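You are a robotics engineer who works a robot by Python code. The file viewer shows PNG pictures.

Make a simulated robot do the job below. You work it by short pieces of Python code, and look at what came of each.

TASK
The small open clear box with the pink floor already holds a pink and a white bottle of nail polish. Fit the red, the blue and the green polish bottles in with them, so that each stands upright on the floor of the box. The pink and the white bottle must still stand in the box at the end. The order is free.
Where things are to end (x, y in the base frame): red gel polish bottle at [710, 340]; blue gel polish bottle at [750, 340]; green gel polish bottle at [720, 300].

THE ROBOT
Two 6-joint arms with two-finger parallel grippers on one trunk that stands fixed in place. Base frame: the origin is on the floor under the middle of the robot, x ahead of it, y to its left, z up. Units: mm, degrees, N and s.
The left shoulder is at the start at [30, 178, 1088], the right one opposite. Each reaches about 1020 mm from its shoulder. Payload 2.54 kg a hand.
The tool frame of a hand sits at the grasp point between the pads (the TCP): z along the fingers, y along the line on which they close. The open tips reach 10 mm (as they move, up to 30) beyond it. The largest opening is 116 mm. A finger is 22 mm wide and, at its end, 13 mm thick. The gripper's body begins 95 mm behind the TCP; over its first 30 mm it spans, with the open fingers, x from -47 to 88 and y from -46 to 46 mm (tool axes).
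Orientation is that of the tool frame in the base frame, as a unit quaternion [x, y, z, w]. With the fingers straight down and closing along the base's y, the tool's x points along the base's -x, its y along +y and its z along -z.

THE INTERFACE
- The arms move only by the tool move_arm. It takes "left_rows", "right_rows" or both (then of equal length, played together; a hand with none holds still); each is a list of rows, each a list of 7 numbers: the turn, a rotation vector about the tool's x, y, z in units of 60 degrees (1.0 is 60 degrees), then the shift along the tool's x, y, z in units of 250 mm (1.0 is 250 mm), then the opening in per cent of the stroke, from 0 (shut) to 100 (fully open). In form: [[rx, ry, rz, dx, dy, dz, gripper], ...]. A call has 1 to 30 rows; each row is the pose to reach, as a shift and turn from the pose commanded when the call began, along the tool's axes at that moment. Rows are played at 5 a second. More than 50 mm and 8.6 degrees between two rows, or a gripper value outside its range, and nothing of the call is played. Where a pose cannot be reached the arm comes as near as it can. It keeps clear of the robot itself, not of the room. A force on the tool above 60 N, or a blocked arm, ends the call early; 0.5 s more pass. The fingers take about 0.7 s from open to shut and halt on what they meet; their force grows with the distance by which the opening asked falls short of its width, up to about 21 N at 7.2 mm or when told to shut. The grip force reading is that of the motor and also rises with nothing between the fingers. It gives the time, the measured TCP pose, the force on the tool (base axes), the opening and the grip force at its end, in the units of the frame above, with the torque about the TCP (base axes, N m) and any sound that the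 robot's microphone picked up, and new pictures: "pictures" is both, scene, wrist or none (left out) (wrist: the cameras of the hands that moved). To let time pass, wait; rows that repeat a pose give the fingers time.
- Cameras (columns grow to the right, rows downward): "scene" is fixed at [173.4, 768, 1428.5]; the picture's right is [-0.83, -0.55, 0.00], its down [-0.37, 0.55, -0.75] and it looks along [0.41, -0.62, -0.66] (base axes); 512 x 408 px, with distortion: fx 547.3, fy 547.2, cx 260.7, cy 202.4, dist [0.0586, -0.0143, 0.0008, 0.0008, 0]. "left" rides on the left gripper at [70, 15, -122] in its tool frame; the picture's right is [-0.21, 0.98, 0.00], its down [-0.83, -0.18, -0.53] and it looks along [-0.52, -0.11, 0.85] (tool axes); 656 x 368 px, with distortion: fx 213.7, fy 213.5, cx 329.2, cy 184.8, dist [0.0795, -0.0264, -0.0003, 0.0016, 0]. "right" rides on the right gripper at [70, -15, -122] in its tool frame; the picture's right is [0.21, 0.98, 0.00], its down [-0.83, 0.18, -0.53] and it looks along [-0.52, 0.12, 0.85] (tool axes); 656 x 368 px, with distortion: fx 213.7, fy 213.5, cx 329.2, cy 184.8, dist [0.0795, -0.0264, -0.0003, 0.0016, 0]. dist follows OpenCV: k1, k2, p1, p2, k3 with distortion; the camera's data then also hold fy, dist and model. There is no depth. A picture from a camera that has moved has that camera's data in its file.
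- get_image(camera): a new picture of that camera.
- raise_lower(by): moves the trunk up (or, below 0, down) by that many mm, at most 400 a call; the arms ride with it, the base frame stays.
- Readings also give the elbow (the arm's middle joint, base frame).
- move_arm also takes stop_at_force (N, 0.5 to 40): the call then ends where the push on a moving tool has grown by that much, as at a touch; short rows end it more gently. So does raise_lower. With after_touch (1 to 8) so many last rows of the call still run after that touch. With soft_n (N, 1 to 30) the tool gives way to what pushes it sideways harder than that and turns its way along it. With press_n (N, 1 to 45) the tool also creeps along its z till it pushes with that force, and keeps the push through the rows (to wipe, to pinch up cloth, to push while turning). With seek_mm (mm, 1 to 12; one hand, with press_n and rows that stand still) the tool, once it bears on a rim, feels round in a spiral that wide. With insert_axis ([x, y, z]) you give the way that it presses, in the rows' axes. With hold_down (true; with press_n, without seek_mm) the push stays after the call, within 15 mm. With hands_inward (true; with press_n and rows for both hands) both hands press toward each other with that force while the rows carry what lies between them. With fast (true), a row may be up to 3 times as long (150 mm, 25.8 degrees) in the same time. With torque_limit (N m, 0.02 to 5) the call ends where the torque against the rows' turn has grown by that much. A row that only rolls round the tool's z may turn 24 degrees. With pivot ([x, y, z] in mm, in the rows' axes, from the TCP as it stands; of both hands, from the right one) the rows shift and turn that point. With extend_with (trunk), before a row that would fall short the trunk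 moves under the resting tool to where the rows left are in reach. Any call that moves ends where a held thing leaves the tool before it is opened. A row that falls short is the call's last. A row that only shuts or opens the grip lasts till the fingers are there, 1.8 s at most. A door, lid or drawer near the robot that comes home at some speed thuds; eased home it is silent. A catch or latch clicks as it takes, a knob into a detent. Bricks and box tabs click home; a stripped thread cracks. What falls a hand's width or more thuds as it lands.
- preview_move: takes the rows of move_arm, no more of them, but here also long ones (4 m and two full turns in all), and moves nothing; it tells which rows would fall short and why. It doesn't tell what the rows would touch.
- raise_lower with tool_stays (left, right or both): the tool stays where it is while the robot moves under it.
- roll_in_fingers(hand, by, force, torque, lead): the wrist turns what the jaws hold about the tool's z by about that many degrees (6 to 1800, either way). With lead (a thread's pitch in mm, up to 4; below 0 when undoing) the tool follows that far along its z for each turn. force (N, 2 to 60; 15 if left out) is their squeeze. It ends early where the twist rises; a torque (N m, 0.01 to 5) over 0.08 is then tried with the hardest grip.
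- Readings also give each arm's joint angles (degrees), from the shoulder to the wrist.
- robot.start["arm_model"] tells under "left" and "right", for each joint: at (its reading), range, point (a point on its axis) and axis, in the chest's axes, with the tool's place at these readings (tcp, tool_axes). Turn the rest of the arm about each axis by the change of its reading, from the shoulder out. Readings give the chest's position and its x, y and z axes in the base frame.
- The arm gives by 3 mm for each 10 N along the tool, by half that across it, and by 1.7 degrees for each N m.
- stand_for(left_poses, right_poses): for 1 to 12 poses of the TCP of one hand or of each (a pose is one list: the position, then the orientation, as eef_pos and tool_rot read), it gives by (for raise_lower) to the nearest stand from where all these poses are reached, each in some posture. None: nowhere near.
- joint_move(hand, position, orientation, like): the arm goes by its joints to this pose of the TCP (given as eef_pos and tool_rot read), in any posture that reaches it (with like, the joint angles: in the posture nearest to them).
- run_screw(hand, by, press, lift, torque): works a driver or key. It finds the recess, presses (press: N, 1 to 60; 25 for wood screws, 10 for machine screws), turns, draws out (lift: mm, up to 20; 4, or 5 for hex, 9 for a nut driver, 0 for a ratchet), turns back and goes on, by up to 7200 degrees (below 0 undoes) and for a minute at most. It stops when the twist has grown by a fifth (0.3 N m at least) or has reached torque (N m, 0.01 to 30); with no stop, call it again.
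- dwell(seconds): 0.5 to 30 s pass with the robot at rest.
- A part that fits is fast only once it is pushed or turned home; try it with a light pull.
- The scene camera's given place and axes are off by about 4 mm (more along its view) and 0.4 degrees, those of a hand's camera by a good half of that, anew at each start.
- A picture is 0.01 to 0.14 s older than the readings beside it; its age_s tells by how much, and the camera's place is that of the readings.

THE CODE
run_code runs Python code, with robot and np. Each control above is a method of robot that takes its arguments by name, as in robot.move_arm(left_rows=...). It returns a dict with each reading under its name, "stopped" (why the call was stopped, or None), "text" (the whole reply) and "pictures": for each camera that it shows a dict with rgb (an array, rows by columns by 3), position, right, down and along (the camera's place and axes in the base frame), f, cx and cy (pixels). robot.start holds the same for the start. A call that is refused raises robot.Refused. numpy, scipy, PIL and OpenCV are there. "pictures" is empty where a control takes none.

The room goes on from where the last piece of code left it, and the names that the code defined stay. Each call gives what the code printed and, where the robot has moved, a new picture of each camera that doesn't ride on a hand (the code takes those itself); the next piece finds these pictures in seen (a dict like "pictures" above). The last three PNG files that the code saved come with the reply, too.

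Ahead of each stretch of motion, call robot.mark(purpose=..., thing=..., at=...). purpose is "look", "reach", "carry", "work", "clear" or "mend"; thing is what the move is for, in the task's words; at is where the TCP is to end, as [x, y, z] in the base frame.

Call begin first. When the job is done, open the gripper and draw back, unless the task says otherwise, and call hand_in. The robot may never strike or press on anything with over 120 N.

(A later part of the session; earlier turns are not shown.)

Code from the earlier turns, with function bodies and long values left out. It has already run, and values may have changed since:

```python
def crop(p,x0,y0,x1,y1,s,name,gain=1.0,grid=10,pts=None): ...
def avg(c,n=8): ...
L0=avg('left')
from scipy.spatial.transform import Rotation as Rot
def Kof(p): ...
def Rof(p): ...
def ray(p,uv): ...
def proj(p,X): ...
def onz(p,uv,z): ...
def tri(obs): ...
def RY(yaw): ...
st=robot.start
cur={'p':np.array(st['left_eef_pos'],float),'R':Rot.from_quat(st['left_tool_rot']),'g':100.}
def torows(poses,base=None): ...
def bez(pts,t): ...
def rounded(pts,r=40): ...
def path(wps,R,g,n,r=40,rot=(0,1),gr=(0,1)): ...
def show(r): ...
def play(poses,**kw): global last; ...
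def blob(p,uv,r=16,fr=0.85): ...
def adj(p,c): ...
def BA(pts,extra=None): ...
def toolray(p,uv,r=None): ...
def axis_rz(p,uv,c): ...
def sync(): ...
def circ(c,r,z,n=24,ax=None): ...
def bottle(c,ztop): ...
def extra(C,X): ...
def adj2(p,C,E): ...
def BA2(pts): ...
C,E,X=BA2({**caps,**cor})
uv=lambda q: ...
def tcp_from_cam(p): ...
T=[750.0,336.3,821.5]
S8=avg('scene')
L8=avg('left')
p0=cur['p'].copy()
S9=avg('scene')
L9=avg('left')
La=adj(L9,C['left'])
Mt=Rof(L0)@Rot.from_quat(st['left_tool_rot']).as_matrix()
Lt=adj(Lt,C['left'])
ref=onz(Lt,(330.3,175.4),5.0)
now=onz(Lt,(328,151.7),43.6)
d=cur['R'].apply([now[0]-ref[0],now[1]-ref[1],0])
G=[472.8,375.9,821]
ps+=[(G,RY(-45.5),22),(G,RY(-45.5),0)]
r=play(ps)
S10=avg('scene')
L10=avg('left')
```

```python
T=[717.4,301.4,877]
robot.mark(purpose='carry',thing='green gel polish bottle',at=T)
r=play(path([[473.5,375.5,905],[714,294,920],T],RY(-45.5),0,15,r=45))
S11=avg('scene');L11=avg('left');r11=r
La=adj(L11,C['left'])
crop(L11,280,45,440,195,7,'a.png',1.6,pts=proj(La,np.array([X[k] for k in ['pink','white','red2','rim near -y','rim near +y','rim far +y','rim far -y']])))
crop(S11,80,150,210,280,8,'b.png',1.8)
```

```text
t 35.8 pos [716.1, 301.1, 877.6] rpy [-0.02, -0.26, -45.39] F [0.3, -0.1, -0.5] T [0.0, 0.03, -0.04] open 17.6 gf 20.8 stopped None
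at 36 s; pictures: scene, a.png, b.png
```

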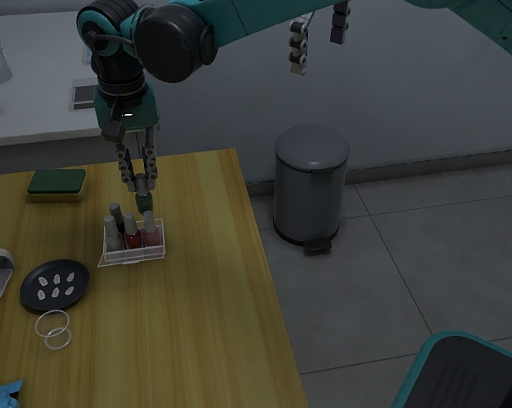

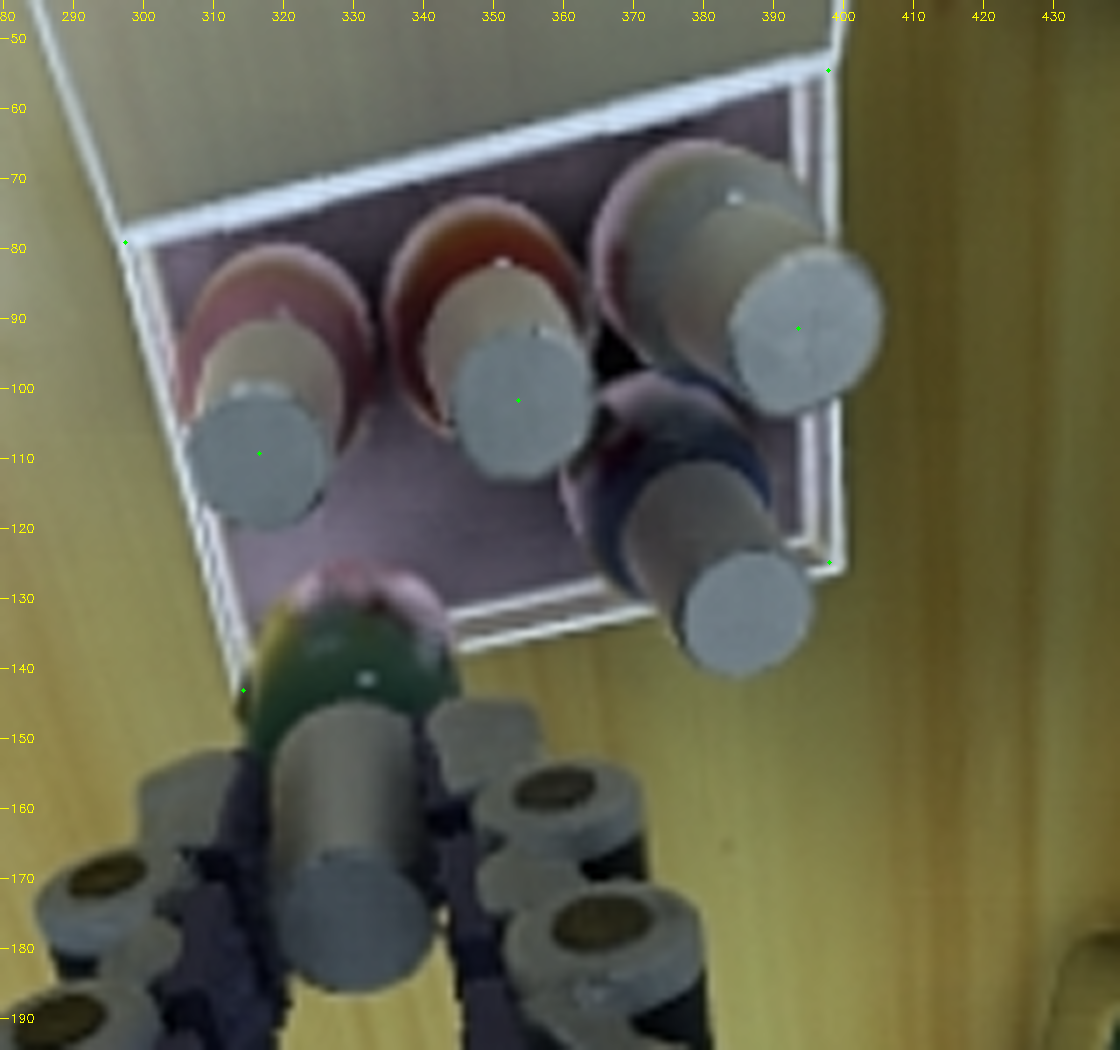

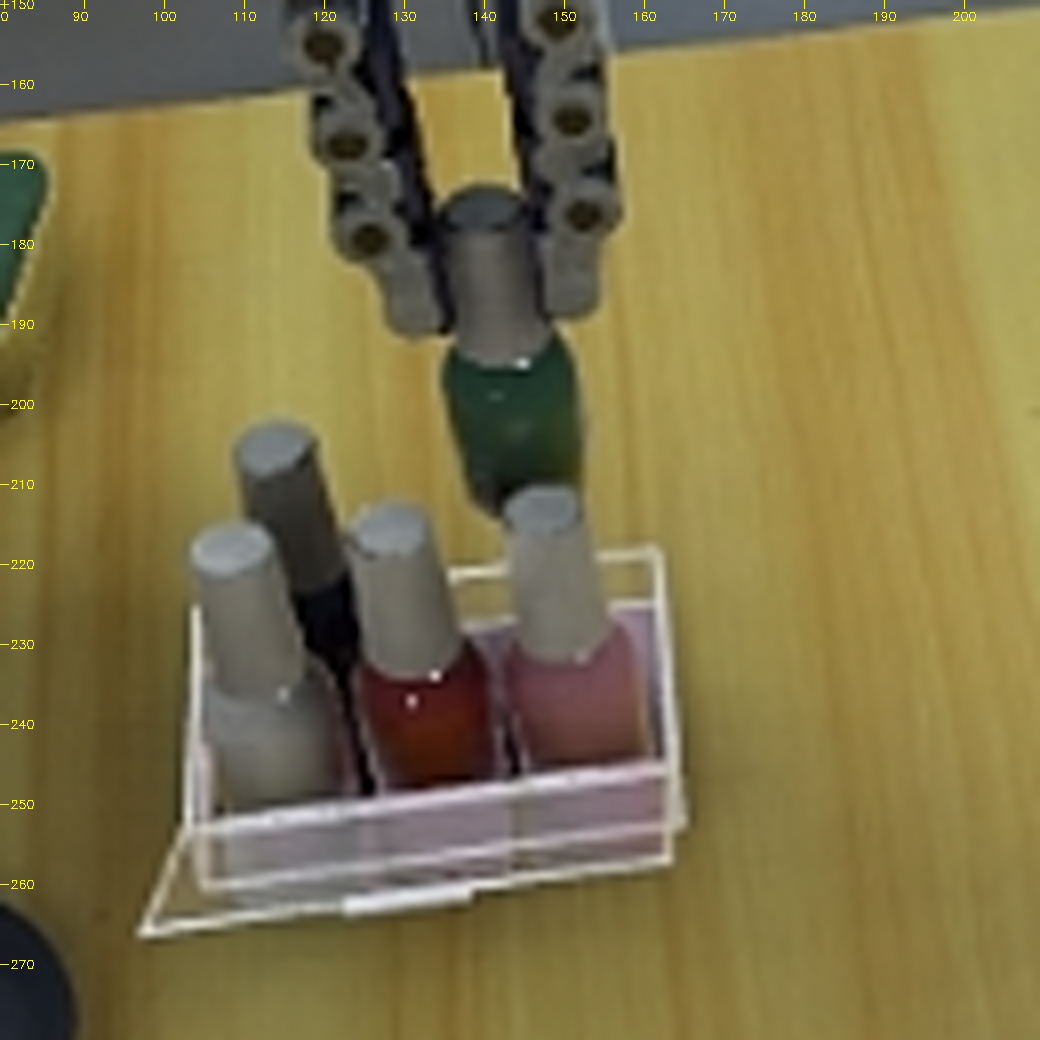

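```python
W=onz(La,(394.8,91.8),818.3);Rr=onz(La,(354.2,102.2),818.3);Pk=onz(La,(316.4,109.4),818.3);Bl=onz(La,(386.3,132.2),818.3)
D_=onz(La,(399.3,125.7),758.5);A_=onz(La,(297.2,79),759);C_=onz(La,(398.2,54.3),759);E_=onz(La,(346,137.2),758.5)
u=(C_-A_)[:2];u/=np.linalg.norm(u);v=np.array([u[1],-u[0]])
bt=onz(La,(330,176),877.5-6.7)
print('white',uv(W),'red',uv(Rr),'pink',uv(Pk),'blue',uv(Bl),Bl,'E',uv(E_),'D',uv(D_),'green cap',uv(bt),bt)
print('knuckle',onz(Lt,(371.5,159),5),onz(Lt,(358.5,157),3))
```

```text
white [80.8 19.1] red [49.1 19.9] pink [18.1 19.1] blue [72.8 49.9] [751.1 336.1 818.3] E [38.7 69.3] D [99.3 68.6] green cap [22.3 53.1] [716.9 298.8 870.8]
knuckle [ 5.7 28.2  5. ] [10. 20.  3.]
at 36 s; pictures: none, as the robot has not moved
```

```python
T=[717.1,304.1,822.3]
robot.mark(purpose='carry',thing='green gel polish bottle',at=[716.5,302.5,823])
r=play(path([[T[0],T[1],862],T],RY(-45.5),0,11,r=6),stop_at_force=2.5)
S12=avg('scene');L12=avg('left');r12=r
crop(L12,260,40,460,220,6,'a.png',1.6)
crop(S12,80,170,210,280,8,'b.png',1.8)
```

```text
t 39.1 pos [716.1, 304.8, 824.1] rpy [-0.12, -0.3, -45.39] F [-0.2, -0.7, -0.2] T [-0.03, 0.03, 0.0] open 17.6 gf 21.1 stopped stopped in row 11 (left hand): the force on the tool changed by as much as was asked; the commanded pose now lies on the row's line, as far along as the tool got
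at 39 s; pictures: scene, a.png, b.png
```

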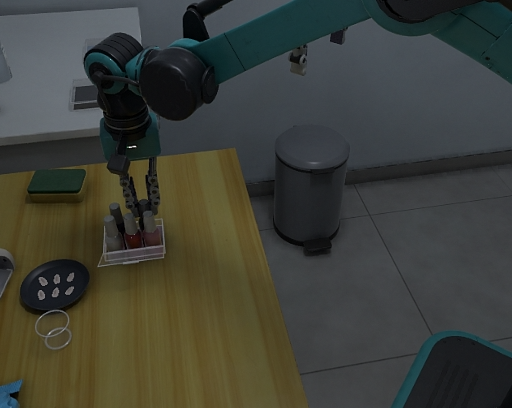

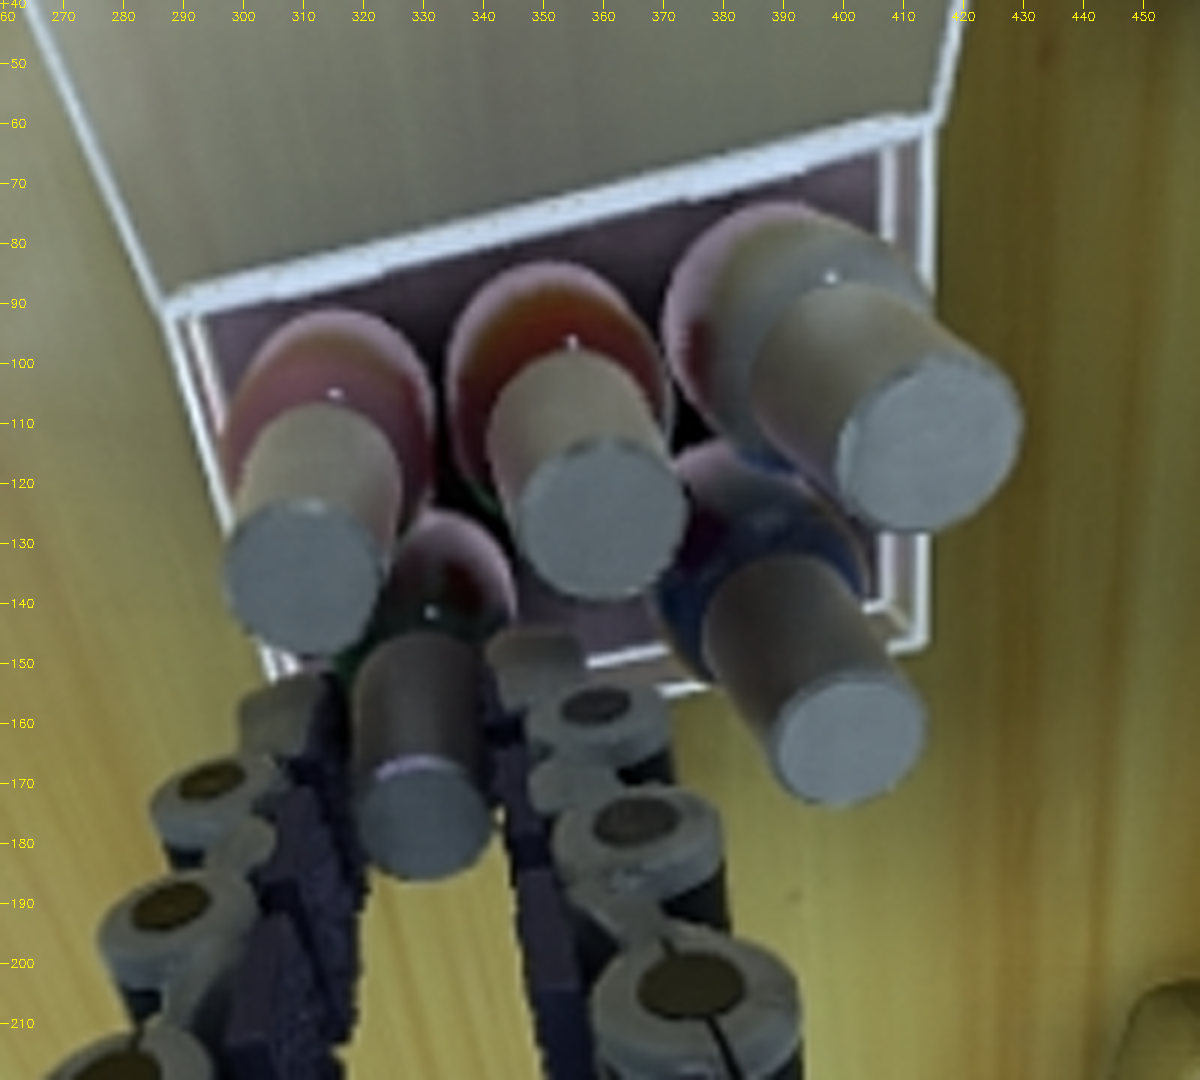

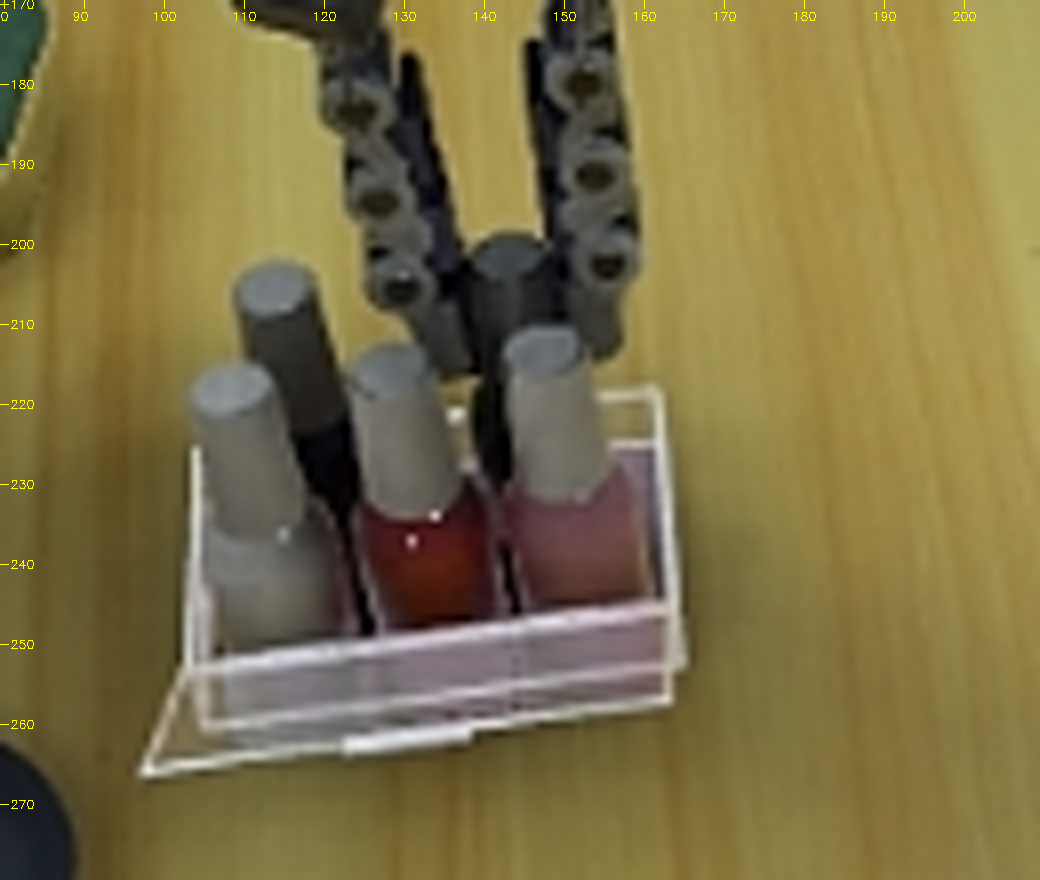

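```python
cur.update(p=np.array([716.3,304.3,824.0]),R=RY(-45.5))
p0=cur['p'].copy()
robot.mark(purpose='clear',thing='green gel polish bottle',at=[630,270,950])
cur['g']=24
r=play([(p0,cur['R'],24)]+path([[p0[0],p0[1],864]],RY(-45.5),24,4))
r=play(path([[710,302,905],[630,270,950]],RY(-45.5),100,7,r=40,gr=(0.15,1)))
S13=avg('scene');L13=avg('left');r13=r
La=adj(L13,C['left']);c=proj(La,[720,330,785])[0].astype(int);print(c)
crop(L13,c[0]-70,max(0,c[1]-60),c[0]+70,c[1]+60,8,'a.png',1.6)
crop(S13,80,180,190,280,9,'b.png',1.6)
```

```text
t 40.8 pos [716.1, 303.7, 863.8] rpy [0.34, -0.23, -45.28] F [0.1, 1.7, 0.1] T [-0.04, -0.02, 0.01] open 27.7 gf 0.1 stopped None
t 42.7 pos [628.0, 271.6, 948.8] rpy [0.13, -0.32, -45.65] F [0.4, 0.2, 0.1] T [-0.01, 0.0, -0.05] open 115.8 gf 0.1 stopped None
[414 112]
at 43 s; pictures: scene, a.png, b.png
```

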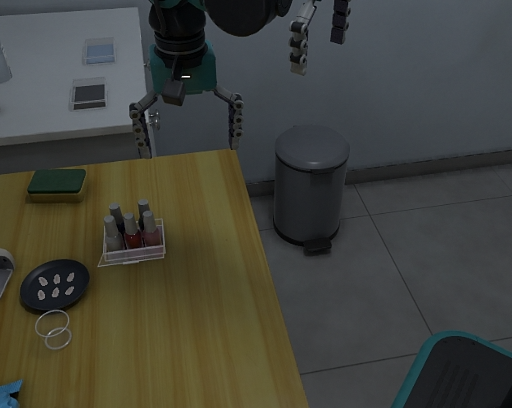

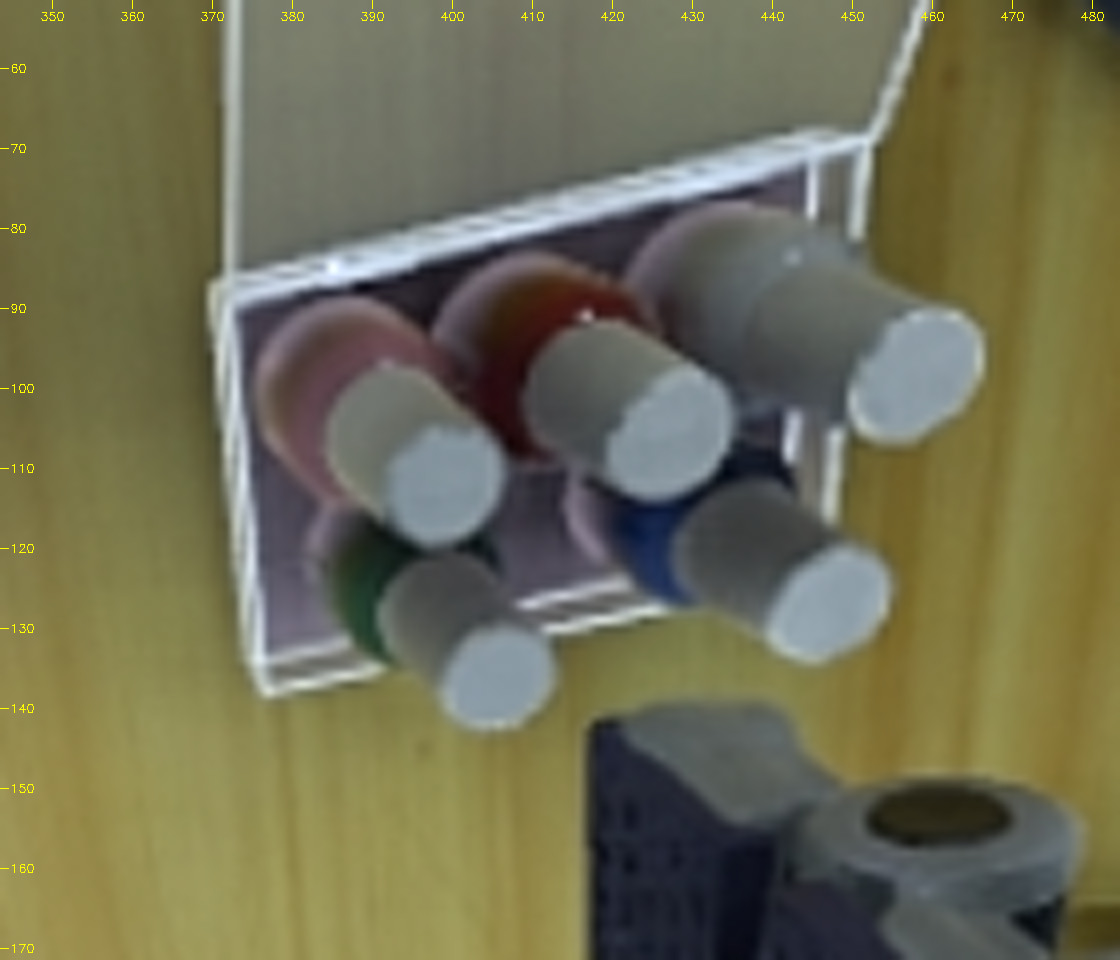

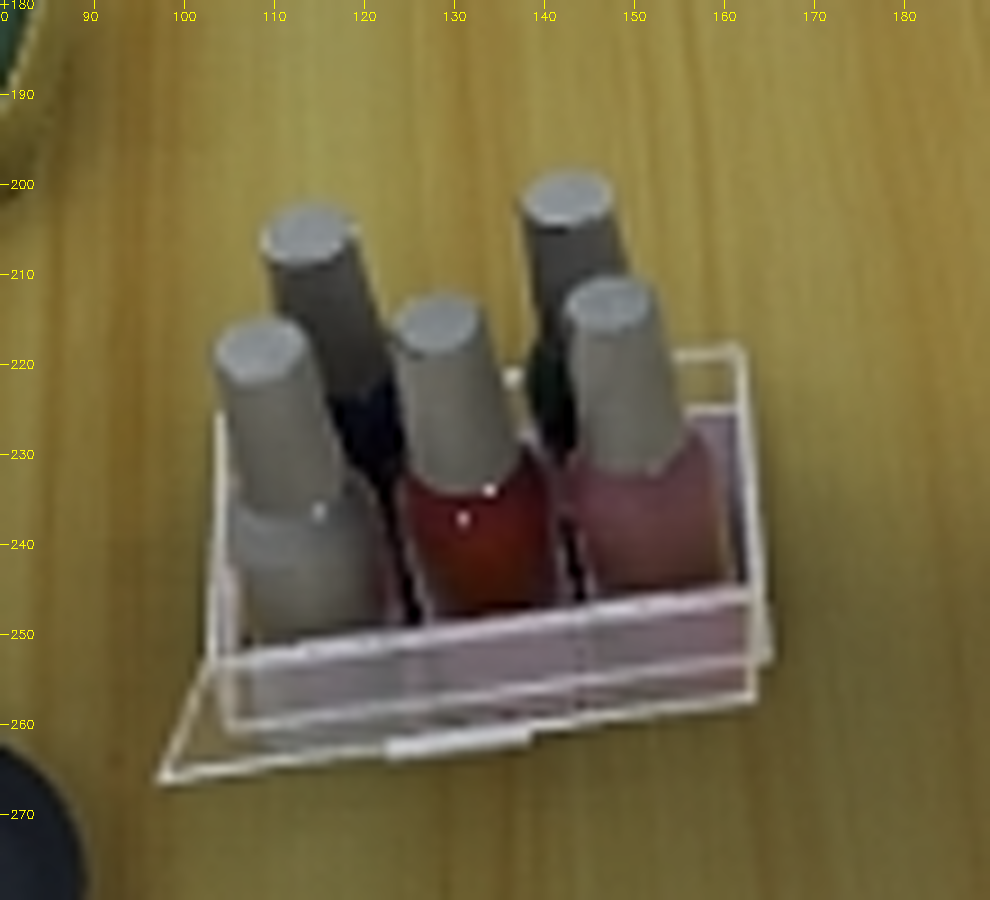

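```python
Sa=adj(S13,C['scene'])
for k,a,b in [('pink',(147.4,213.4),(399,112)),('white',(108.5,218.3),(458,98.4)),('red',(128.4,215.4),(427,105.7)),('blue',(113.8,205.4),(447,126.8)),('green',(142.8,201.7),(405.6,136))]:
    print(k,tri([(Sa,np.array(a)),(La,np.array(b))]))
```

```text
pink (array([689.4, 321.6, 819.9]), [array([-0.1,  0. ]), array([-0.1, -0. ])])
white (array([733.6, 364.4, 819.8]), [array([-0.2, -0.1]), array([-0.3, -0.1])])
red (array([710.9, 342.4, 820.5]), [array([-0.,  0.]), array([ 0., -0.])])
blue (array([748.4, 337.4, 819.8]), [array([0., 0.]), array([0.1, 0. ])])
green (array([714.9, 304.7, 820.3]), [array([-0.1, -0. ]), array([-0.2, -0. ])])
at 43 s; pictures: none, as the robot has not moved
```

Request:
hand_in()

```text
Handed in.
```

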